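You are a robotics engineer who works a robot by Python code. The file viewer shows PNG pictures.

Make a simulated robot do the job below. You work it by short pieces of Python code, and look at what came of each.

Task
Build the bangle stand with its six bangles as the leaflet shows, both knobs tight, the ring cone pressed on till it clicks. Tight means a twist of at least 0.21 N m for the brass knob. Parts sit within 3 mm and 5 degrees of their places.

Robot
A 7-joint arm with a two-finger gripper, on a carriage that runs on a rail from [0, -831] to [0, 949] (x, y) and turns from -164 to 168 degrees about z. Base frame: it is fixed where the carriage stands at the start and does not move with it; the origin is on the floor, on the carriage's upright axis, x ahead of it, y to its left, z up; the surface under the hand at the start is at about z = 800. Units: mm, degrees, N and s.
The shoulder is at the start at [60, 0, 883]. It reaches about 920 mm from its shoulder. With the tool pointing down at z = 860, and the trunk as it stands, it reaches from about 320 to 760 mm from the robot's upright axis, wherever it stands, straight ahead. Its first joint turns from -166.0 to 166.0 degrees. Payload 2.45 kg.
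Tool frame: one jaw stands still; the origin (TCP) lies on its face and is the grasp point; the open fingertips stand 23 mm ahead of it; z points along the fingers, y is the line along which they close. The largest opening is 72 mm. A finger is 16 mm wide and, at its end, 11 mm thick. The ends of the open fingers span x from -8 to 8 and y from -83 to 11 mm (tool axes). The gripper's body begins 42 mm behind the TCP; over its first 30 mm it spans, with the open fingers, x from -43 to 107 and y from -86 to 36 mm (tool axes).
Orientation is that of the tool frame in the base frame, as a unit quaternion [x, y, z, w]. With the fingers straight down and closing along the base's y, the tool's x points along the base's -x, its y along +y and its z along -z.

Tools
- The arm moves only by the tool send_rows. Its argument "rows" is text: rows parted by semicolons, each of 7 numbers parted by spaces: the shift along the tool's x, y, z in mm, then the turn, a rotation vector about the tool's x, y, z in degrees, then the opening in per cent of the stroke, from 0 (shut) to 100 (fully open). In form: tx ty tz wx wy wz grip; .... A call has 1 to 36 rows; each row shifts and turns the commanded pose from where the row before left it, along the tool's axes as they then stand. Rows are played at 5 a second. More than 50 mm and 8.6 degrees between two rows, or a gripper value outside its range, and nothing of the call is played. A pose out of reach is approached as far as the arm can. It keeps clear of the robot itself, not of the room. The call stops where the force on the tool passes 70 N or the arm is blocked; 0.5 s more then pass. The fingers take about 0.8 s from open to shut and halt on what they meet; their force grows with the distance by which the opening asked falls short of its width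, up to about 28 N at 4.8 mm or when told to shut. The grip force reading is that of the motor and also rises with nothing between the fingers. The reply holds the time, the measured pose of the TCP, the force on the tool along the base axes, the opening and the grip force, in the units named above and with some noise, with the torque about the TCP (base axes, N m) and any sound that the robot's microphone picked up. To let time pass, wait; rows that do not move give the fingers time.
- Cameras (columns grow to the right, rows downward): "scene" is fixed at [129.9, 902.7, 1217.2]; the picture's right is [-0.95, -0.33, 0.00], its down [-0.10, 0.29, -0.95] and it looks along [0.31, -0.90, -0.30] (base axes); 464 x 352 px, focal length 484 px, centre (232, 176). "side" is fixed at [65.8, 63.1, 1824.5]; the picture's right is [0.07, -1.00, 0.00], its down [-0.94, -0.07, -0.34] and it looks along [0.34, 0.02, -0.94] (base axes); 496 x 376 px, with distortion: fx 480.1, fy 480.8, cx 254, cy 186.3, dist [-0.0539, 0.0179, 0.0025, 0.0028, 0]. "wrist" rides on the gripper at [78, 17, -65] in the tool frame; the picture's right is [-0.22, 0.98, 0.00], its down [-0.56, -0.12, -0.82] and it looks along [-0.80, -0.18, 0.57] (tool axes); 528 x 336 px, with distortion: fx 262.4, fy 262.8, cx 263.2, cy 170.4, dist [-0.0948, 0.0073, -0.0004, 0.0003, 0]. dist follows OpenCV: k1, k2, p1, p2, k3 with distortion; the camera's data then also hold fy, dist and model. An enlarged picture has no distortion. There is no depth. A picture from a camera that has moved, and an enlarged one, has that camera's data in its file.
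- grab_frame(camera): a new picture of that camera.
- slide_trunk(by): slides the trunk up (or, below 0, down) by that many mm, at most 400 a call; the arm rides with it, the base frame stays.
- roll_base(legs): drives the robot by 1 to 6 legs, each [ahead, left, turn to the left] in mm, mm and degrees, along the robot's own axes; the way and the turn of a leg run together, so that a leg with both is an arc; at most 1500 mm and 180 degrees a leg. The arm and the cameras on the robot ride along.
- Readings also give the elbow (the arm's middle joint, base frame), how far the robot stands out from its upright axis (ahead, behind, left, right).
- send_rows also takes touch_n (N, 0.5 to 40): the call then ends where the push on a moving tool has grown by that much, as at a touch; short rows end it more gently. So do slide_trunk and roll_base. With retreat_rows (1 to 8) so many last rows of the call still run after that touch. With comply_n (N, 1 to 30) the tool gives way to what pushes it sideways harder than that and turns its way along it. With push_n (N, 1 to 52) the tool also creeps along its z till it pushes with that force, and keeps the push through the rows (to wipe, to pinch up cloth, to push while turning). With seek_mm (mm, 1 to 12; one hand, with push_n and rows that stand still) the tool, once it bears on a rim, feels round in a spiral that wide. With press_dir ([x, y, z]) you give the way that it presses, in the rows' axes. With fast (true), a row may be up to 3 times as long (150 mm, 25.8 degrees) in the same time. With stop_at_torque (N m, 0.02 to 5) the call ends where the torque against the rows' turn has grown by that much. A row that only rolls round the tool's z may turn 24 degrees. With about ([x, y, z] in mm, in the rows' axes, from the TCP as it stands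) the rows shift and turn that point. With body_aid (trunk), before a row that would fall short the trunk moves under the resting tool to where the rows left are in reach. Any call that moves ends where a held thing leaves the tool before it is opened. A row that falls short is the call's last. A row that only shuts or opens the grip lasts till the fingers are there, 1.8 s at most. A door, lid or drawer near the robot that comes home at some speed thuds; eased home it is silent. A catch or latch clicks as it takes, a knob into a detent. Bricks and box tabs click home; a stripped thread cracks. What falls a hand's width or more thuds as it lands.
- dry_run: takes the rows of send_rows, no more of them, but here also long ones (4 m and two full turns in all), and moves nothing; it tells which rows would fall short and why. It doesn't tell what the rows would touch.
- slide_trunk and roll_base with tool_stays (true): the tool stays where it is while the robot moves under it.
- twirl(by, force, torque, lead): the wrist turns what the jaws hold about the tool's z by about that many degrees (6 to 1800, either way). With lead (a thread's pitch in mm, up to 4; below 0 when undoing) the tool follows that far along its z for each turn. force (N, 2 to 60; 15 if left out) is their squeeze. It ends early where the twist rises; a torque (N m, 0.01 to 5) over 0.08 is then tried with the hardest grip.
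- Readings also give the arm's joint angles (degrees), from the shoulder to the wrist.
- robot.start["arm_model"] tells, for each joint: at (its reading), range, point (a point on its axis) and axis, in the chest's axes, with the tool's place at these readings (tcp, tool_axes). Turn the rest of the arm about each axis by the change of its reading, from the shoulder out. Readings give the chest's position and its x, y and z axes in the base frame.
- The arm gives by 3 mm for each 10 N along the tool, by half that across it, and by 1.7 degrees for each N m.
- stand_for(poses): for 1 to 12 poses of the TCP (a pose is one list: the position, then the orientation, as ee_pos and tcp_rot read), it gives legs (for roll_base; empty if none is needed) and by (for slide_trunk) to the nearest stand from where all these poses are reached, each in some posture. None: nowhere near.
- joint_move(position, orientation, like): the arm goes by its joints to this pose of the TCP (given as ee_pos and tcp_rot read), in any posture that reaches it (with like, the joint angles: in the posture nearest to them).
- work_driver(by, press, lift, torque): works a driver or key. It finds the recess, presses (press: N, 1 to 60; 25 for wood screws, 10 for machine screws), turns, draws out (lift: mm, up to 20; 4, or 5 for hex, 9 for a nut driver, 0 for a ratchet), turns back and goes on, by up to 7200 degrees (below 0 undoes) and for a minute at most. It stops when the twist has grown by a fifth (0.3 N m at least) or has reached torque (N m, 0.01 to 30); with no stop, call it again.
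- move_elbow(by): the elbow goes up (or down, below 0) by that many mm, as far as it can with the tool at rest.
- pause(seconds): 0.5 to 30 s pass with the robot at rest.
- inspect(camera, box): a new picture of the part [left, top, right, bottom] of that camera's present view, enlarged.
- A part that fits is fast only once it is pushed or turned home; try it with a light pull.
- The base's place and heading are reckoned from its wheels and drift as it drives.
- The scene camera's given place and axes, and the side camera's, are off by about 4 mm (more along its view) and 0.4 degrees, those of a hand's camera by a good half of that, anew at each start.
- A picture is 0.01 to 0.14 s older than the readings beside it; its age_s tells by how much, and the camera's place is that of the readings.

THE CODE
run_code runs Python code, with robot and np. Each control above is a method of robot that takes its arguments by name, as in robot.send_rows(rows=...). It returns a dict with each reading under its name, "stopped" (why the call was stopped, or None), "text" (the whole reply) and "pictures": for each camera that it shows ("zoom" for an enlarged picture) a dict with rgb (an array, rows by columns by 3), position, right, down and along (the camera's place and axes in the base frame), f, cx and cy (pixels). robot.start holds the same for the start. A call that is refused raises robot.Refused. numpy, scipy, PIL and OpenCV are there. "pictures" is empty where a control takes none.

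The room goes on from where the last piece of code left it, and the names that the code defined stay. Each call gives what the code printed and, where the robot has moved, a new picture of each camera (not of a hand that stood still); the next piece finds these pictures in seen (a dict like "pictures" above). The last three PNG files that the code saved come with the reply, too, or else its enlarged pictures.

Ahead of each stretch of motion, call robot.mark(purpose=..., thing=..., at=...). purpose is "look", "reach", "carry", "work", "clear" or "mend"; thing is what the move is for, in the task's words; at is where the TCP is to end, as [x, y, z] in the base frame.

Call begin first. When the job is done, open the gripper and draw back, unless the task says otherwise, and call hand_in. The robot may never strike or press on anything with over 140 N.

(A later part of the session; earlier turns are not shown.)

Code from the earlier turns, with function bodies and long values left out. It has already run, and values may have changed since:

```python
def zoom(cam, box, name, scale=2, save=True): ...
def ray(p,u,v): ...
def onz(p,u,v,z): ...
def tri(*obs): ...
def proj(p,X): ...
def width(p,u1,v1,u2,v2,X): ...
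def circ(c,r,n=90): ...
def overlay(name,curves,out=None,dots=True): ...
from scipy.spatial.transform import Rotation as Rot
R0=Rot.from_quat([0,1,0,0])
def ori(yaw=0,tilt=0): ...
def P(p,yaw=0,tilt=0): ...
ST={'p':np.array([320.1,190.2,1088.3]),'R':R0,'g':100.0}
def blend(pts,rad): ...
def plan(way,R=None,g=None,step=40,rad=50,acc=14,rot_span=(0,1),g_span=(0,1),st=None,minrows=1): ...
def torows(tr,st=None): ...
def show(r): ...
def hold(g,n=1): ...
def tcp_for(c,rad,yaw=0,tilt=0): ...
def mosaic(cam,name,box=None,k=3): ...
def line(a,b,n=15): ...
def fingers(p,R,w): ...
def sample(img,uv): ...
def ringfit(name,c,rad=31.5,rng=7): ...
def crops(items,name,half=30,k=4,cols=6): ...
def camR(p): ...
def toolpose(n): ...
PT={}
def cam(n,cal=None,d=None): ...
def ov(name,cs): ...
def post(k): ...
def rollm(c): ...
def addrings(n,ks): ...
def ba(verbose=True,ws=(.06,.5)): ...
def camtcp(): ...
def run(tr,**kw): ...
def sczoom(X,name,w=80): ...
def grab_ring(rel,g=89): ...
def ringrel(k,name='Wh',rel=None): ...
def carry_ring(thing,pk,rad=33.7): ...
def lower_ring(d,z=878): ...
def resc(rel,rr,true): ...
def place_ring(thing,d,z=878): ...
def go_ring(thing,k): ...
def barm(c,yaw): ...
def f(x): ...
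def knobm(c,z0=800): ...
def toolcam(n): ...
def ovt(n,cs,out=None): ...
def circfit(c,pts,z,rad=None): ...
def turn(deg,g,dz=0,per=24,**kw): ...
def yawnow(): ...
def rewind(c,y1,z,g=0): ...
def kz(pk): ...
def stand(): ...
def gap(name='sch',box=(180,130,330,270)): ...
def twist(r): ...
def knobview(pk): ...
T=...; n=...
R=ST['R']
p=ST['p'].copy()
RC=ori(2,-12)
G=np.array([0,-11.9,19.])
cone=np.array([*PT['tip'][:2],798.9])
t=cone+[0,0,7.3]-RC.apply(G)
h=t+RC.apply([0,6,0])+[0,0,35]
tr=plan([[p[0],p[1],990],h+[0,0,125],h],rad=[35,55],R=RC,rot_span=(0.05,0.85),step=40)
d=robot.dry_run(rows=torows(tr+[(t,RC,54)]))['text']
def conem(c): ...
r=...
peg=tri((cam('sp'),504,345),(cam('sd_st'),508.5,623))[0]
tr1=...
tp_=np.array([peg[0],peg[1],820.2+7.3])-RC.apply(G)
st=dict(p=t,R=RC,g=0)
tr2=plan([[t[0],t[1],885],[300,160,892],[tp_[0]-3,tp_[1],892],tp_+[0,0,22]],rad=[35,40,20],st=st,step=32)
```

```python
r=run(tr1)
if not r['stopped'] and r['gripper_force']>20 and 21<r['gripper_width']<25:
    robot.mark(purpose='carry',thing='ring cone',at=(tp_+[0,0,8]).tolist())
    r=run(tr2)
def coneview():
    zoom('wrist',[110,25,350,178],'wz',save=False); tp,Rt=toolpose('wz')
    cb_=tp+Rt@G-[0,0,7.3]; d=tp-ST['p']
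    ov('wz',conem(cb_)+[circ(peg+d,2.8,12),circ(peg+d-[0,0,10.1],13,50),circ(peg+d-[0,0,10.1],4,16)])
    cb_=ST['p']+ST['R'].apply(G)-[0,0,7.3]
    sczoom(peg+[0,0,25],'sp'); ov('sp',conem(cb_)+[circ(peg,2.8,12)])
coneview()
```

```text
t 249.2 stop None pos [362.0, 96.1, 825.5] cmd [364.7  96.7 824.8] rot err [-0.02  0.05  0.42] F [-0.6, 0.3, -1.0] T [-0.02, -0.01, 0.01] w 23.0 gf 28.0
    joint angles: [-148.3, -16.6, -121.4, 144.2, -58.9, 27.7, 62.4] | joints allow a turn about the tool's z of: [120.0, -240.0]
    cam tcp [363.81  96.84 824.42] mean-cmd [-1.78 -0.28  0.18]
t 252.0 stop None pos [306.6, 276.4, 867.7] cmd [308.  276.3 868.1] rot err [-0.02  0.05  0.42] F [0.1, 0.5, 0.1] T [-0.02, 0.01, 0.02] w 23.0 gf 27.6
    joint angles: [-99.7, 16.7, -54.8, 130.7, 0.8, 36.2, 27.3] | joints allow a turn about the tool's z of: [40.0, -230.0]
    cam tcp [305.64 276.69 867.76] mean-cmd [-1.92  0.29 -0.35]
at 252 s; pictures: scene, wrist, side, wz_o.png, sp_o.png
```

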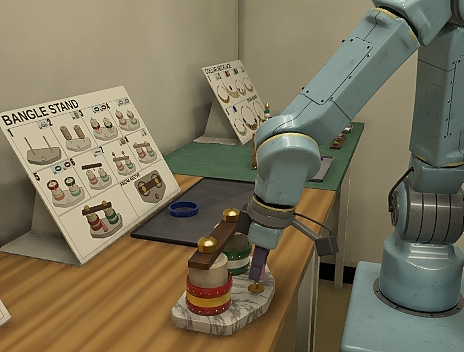

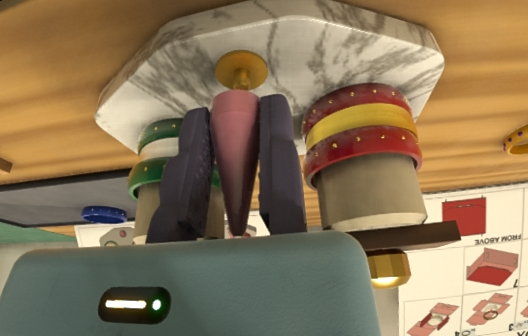

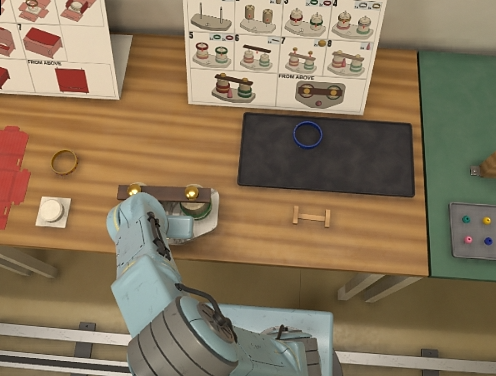

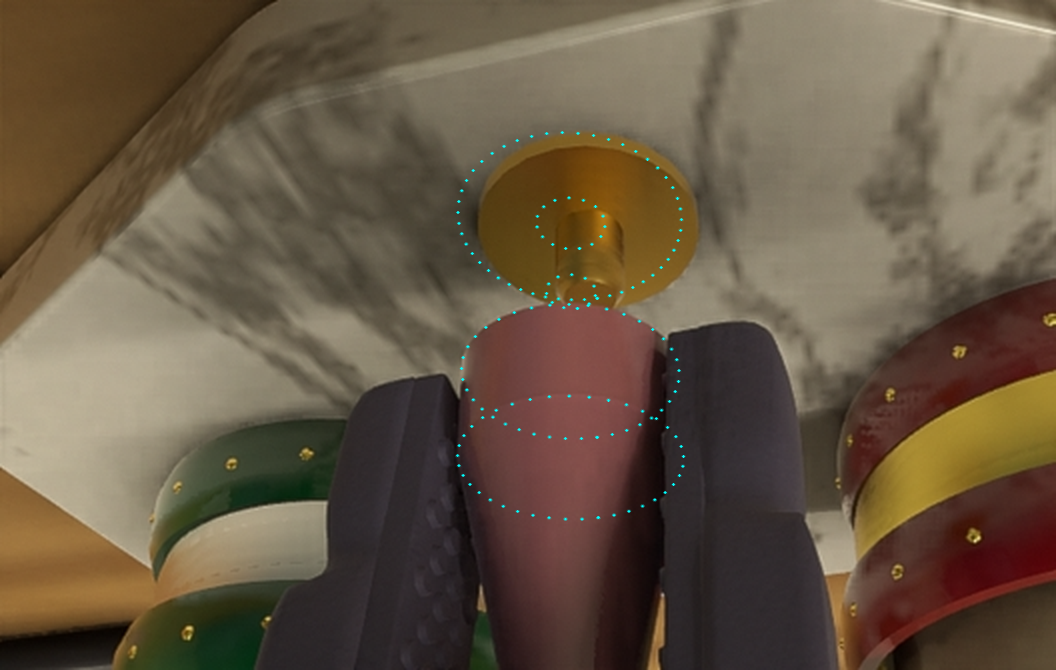

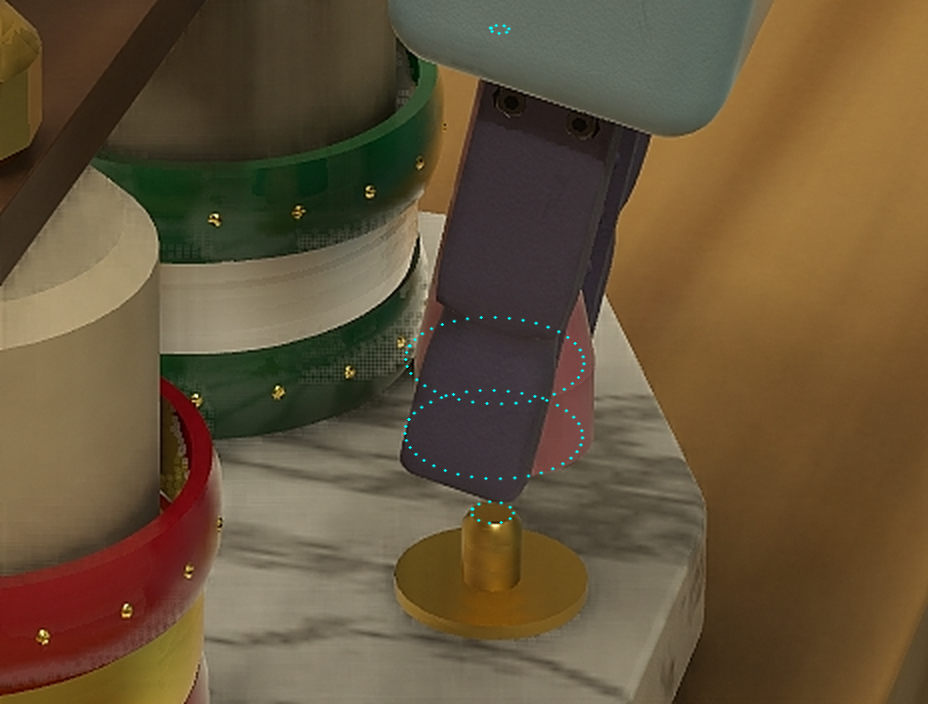

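```python
p=ST['p']+[0.9,1.6,0]
r=run([(p+[0,0,-4],RC,0)]+[(p+[0,0,-z],RC,0) for z in (8,11,13,15,17,19,21,23,25)],touch_n=6)
coneview(); print(ST['p'],tp_)
```

```text
t 254.5 stop stopped in row 10: the force on the tool changed by as much as was asked; the commanded pose now lies on the row's line, as far along as the tool got pos [308.6, 277.4, 848.6] cmd [308.9 277.9 843.1] rot err [-0.02  0.05  0.42] F [-0.5, 0.0, 0.0] T [-0.02, -0.01, -0.01] w 23.0 gf 28.4
    joint angles: [-95.7, 19.3, -50.8, 131.9, 5.5, 32.0, 25.4] | joints allow a turn about the tool's z of: [60.0, -240.0] | heard: snap | stopped in row 10: the force on the tool changed by as much as was asked; the commanded pose now lies on the row's line, as far along as the tool got
    cam tcp [307.56 277.11 847.6 ] mean-cmd [-0.86 -0.6   5.02]
[308.94 277.85 848.1 ] [308.04 276.25 846.08]
at 254 s; pictures: scene, wrist, side, wz_o.png, sp_o.png
```

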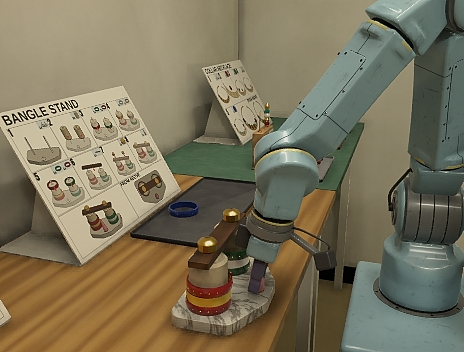

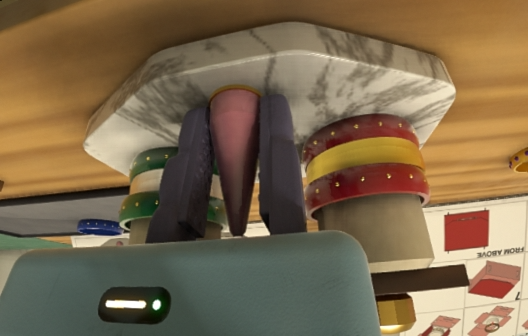

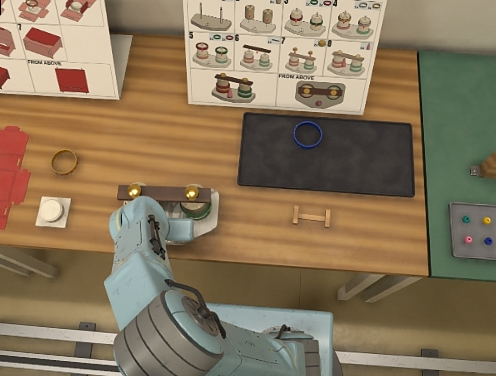

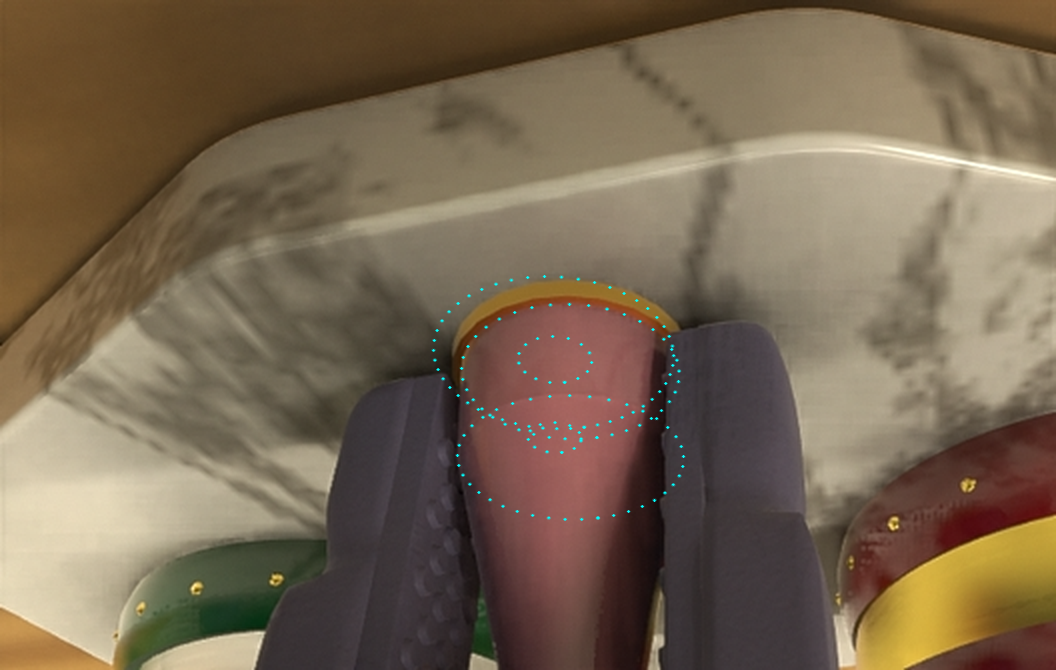

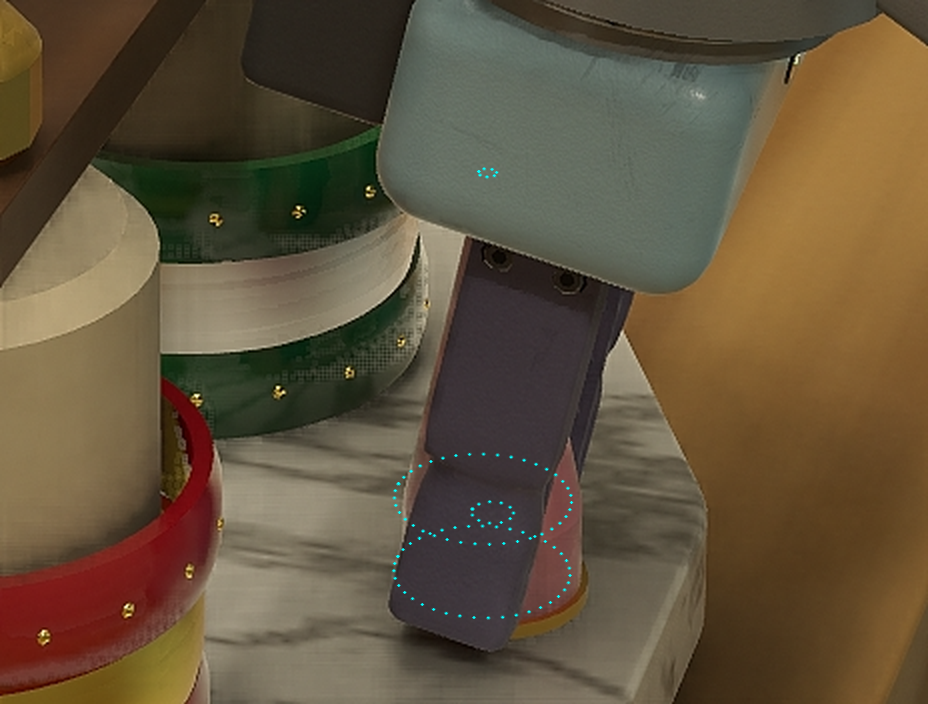

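```python
p=ST['p'].copy()
robot.mark(purpose='work',thing='ring cone',at=p.tolist())
r=run([(p+[0,0,-2.5],RC,0),(p+[0,0,-5],RC,0)])
r=run([(p+[0,0,-1],RC,0),(p+[0,0,1.2],RC,0),(p+[0,0,1.2],RC,0),(p+[0,0,1.2],RC,0)])
coneview()
```

```text
t 255.0 stop None pos [308.5, 277.4, 848.6] cmd [308.9 277.9 843.1] rot err [-0.02 -0.06  0.42] F [-3.2, 2.4, 12.9] T [-0.11, 0.04, -0.03] w 23.0 gf 28.3
    joint angles: [-95.6, 19.3, -50.7, 131.9, 5.6, 31.9, 25.4] | joints allow a turn about the tool's z of: [90.0, -260.0]
    cam tcp [307.5  277.12 847.59] mean-cmd [-0.93 -0.59  4.99]
t 255.9 stop None pos [308.6, 277.4, 848.7] cmd [308.9 277.9 849.3] rot err [-0.02  0.05  0.42] F [-0.8, 3.4, -6.4] T [0.02, -0.03, 0.01] w 23.0 gf 28.0
    mean force: [-0.8, 3.14, -6.52] | joint angles: [-95.7, 19.1, -50.7, 132.0, 5.4, 32.0, 25.5] | joints allow a turn about the tool's z of: [50.0, -240.0]
    cam tcp [307.54 277.09 847.66] mean-cmd [-0.87 -0.61 -1.12]
at 256 s; pictures: scene, wrist, side, wz_o.png, sp_o.png
```

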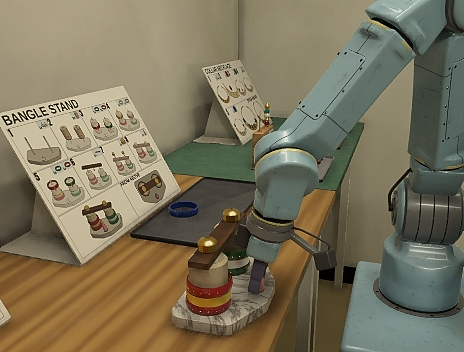

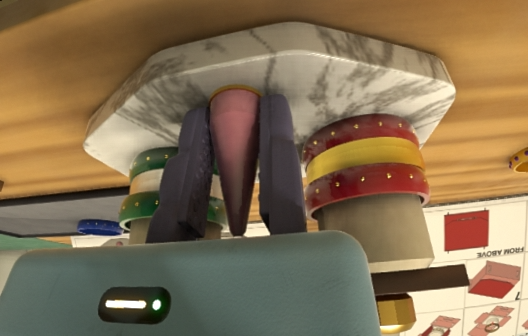

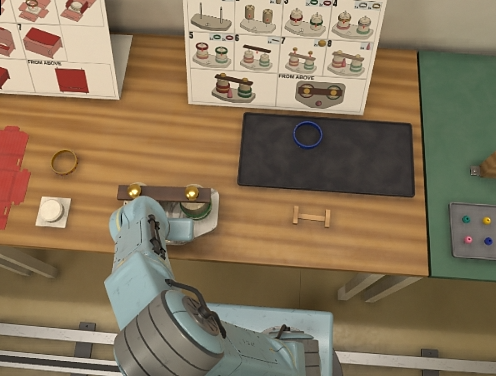

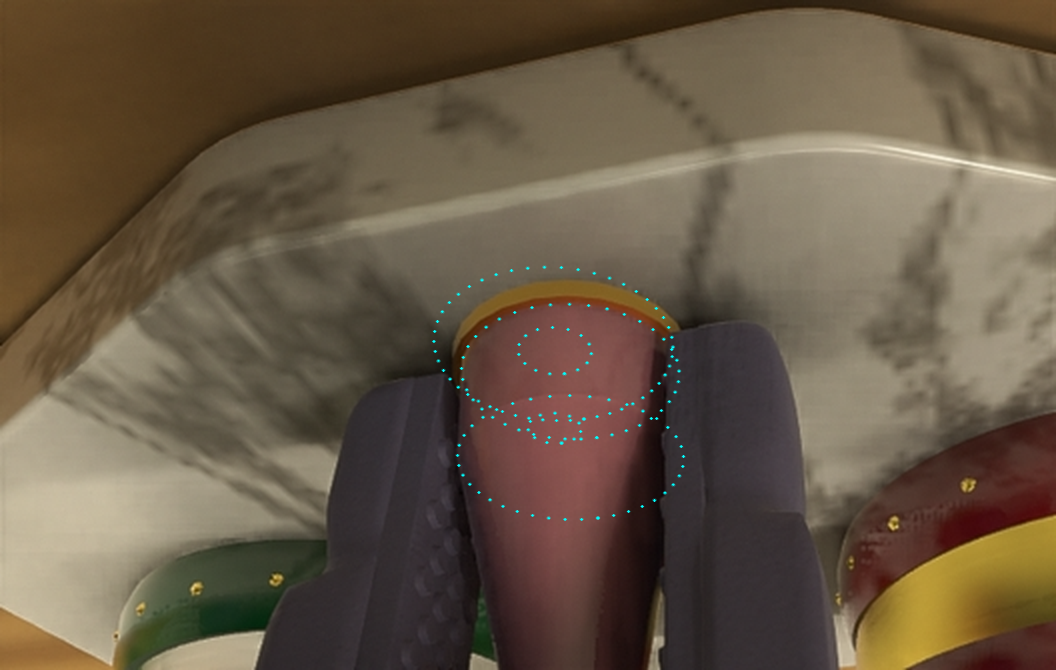

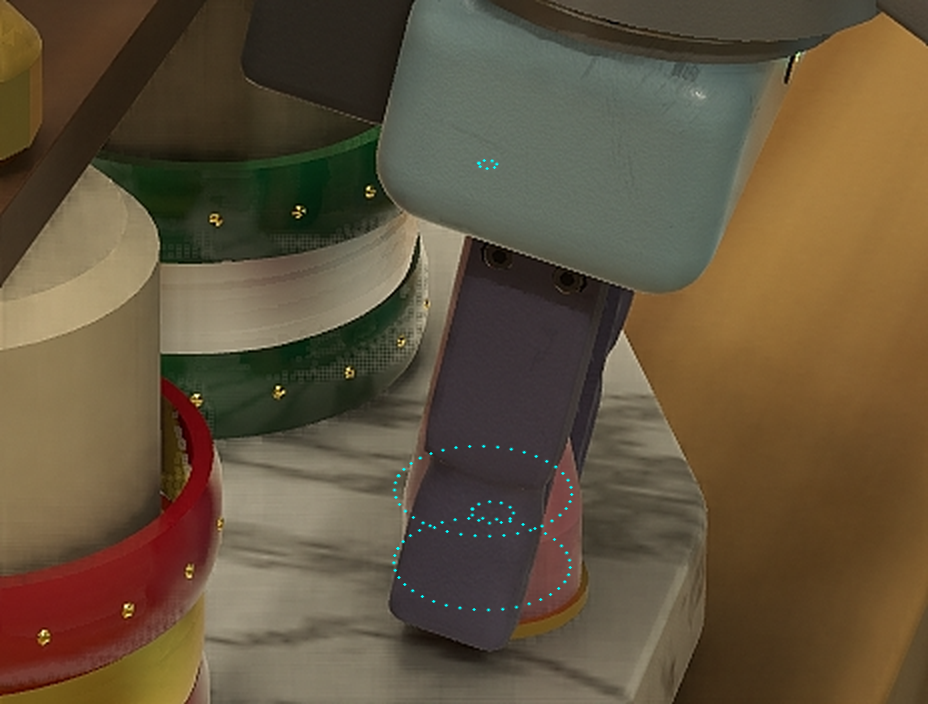

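```python
end=np.array([345,110,1020.])
robot.mark(purpose='clear',thing='ring cone',at=end.tolist())
tr0=[(p+[0,0,-0.5],RC,0),(p+[0,0,-0.5],RC,54),(p+RC.apply([0,3,-3]),RC,54)]
st=dict(p=tr0[-1][0],R=RC,g=54)
tr=tr0+plan([p+RC.apply([0,6,-140]),end],rad=60,R=R0,g=100,rot_span=(0.35,1),g_span=(0.35,0.7),st=st)
d=robot.dry_run(rows=torows(tr))['text']; print(d,[q[0].round() for q in tr])
if d.startswith('every'): r=run(tr)
zoom('scene',[150,200,300,340],'a'); zoom('side',[110,165,222,250],'b'); zoom('scene',[215,245,295,305],'c')
```

```text
every row is in reach [array([309., 278., 848.]), array([309., 278., 848.]), array([308., 281., 851.]), array([306., 281., 860.]), array([302., 281., 880.]), array([295., 282., 913.]), array([288., 280., 948.]), array([289., 264., 979.]), array([298., 234., 995.]), array([ 311.,  201., 1002.]), array([ 323.,  168., 1008.]), array([ 335.,  137., 1014.]), array([ 342.,  118., 1018.]), array([ 345.,  110., 1020.])]
t 259.4 stop None pos [347.1, 111.1, 1020.9] cmd [ 345.  110. 1020.] rot err [-0.11 -0.11  0.46] F [0.3, -0.9, -0.2] T [0.02, -0.01, 0.01] w 72.1 gf 0.2
    joint angles: [-107.8, -24.5, -63.9, 119.0, -48.7, 87.7, 26.6] | joints allow a turn about the tool's z of: [170.0, -210.0]
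    cam tcp [ 346.17  111.51 1019.75] mean-cmd [1.63 1.31 0.32]
at 259 s; pictures: scene, wrist, side, a.png, b.png, c.png
```

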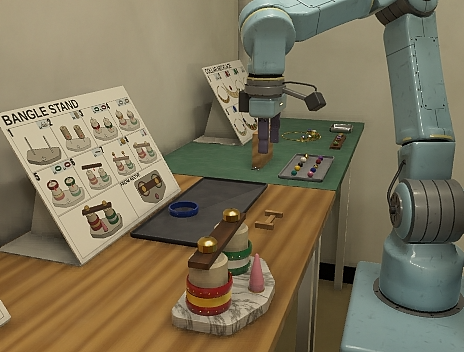

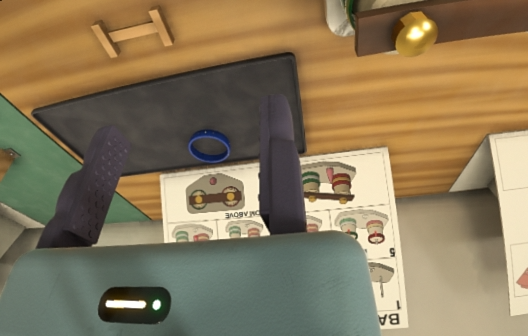

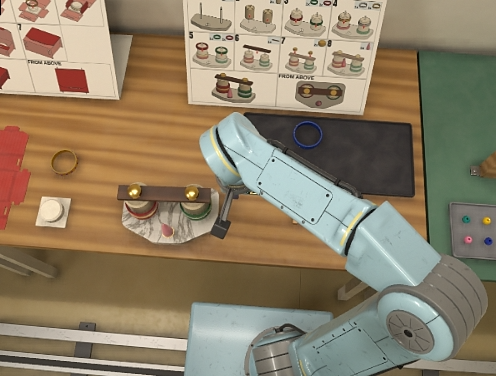

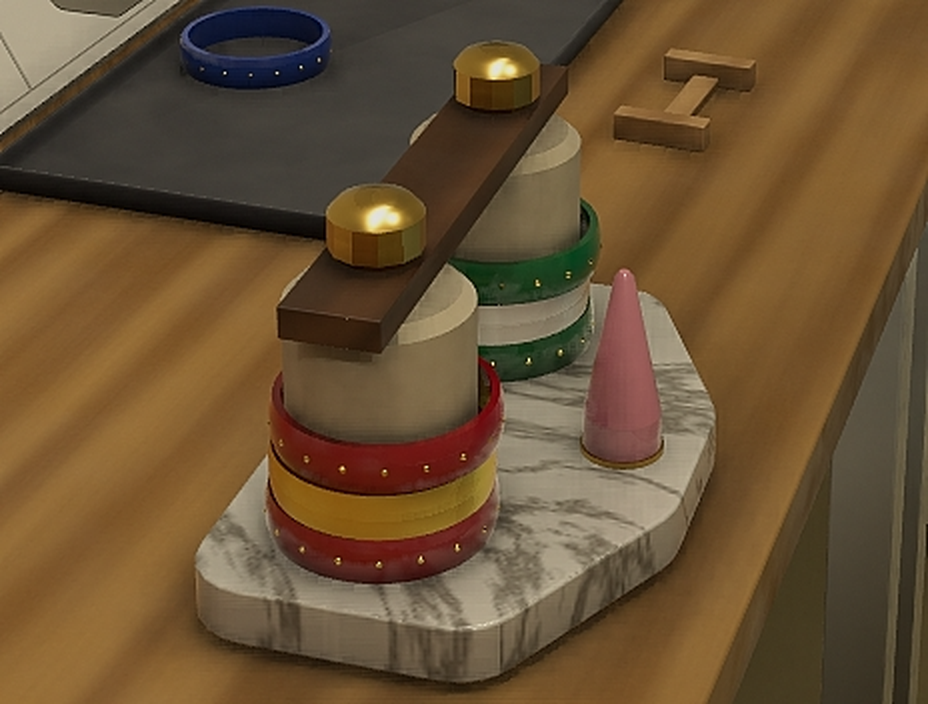

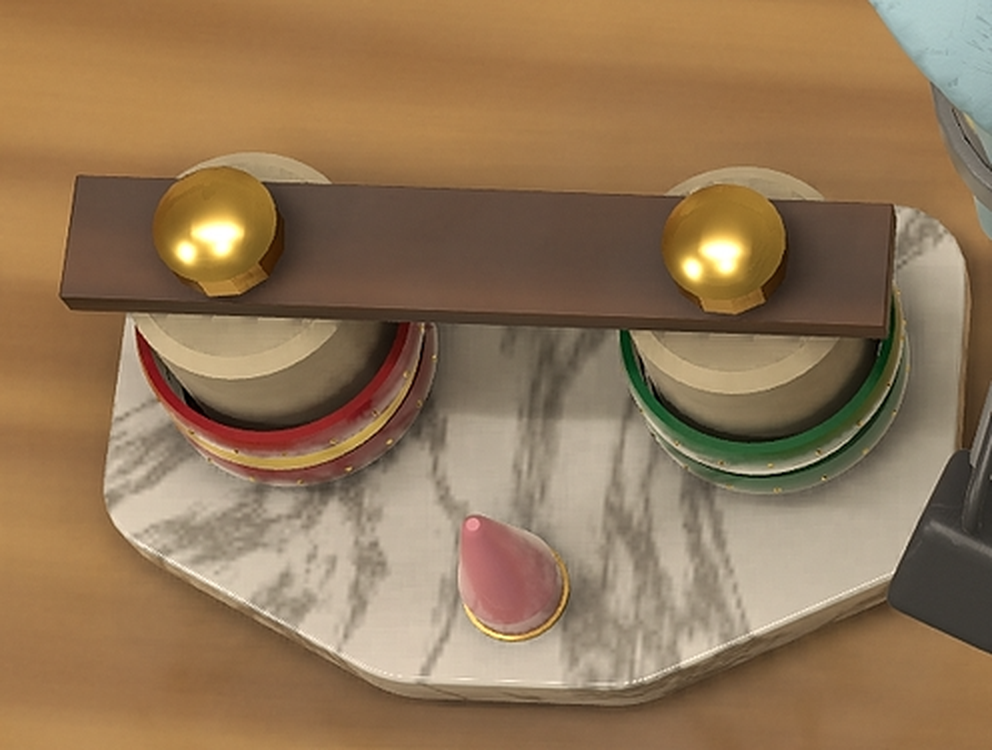

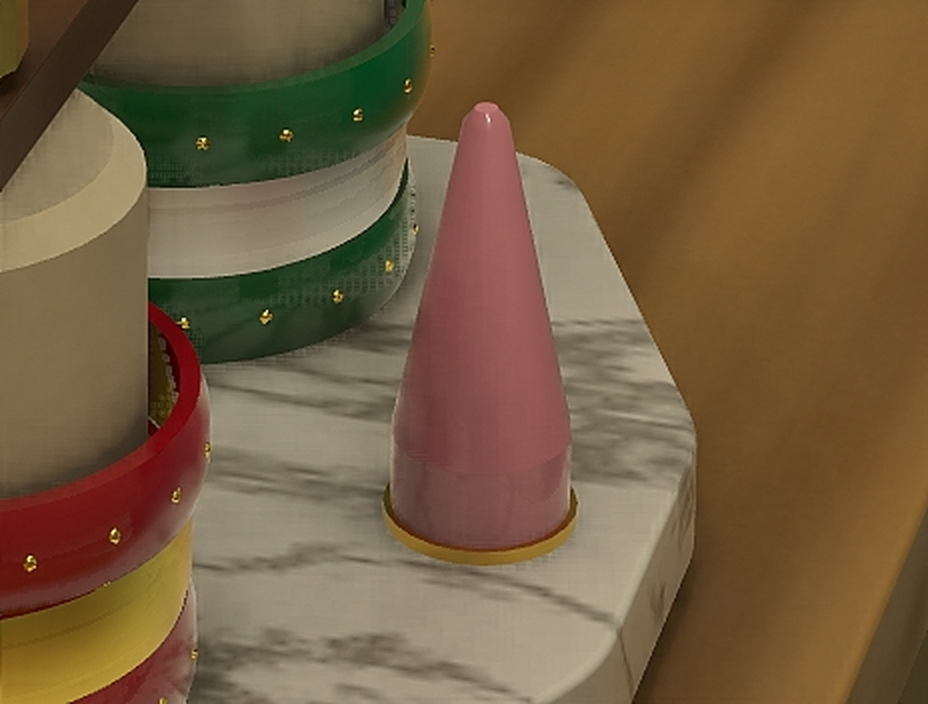

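```python
print('cone tip',tri((cam('c'),486,106),(cam('b'),472,524)),'peg',peg)
cb2=cam('b')
pl=circfit(cb2,[(154,228),(215,167),(277,228),(216,281)],918,14)[0][:2]; pr=circfit(cb2,[(663,245),(724,185),(786,244),(722,299)],918,14)[0][:2]; print(pl,pr)
cs=[circ([*c,819.3+7+14*i],34 if i!=1 else 33,70) for c in (pl,pr) for i in range(3)]
ov('a',cs); ov('b',[circ([*c,861.3],31.75) for c in (pl,pr)]+[circ([*c,826.3],34) for c in (pl,pr)])
```

```text
cone tip (array([312.5, 264.5, 879.2]), [0.0, 0.0]) peg [312.4 264.5 830.4]
[367.82 324.  ] [372.35 208.27]
at 259 s; pictures: a_o.png, b_o.png
```

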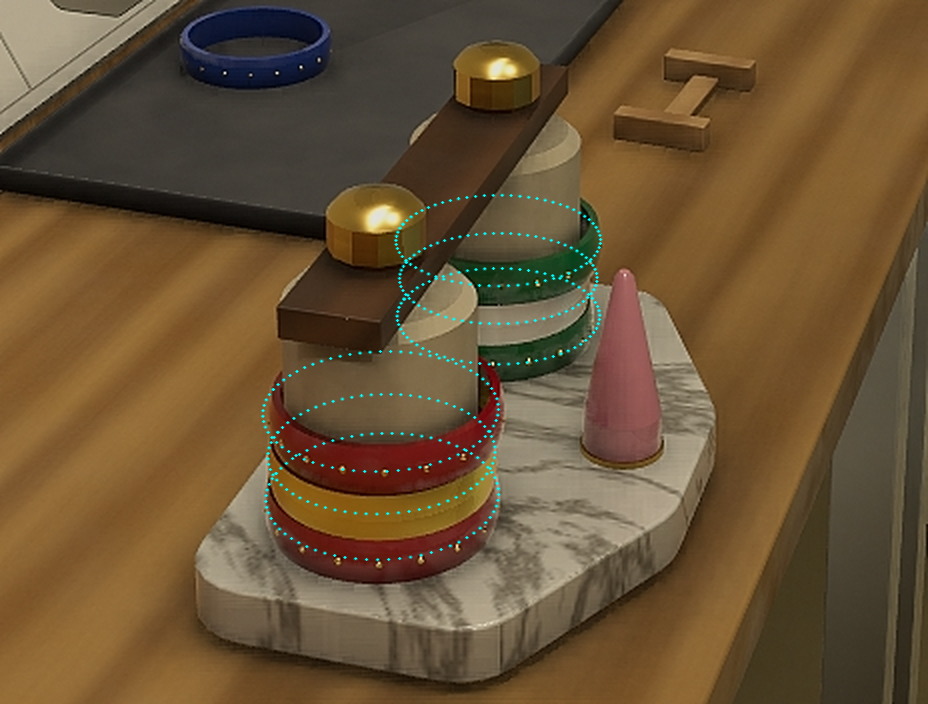

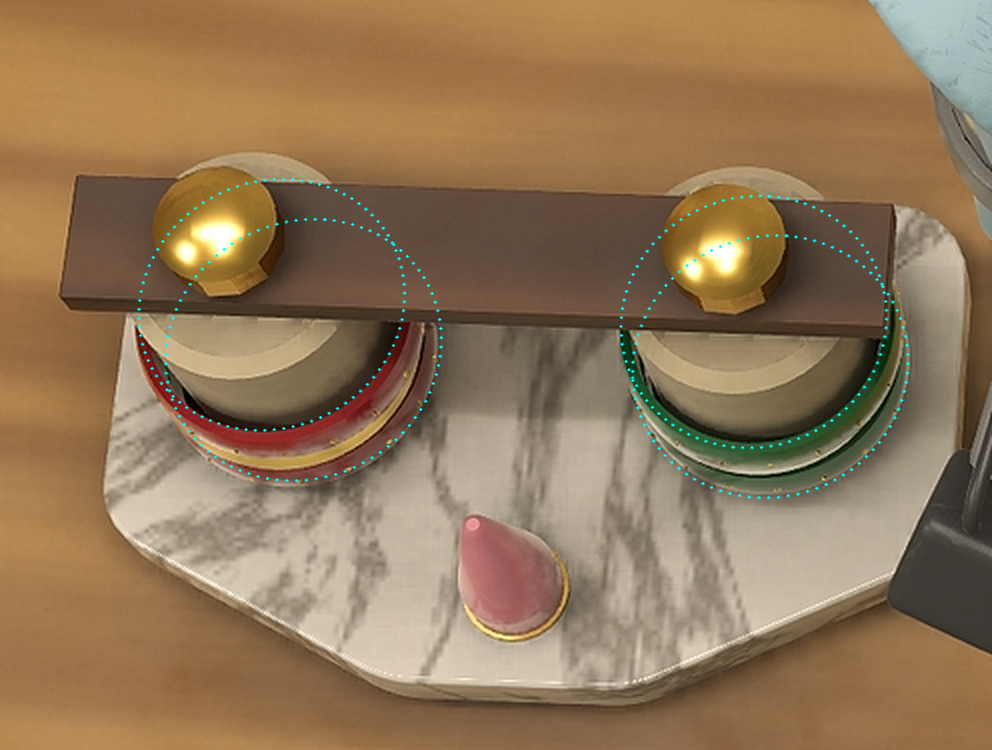

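Request:
hand_in()

```text
Handed in.
```

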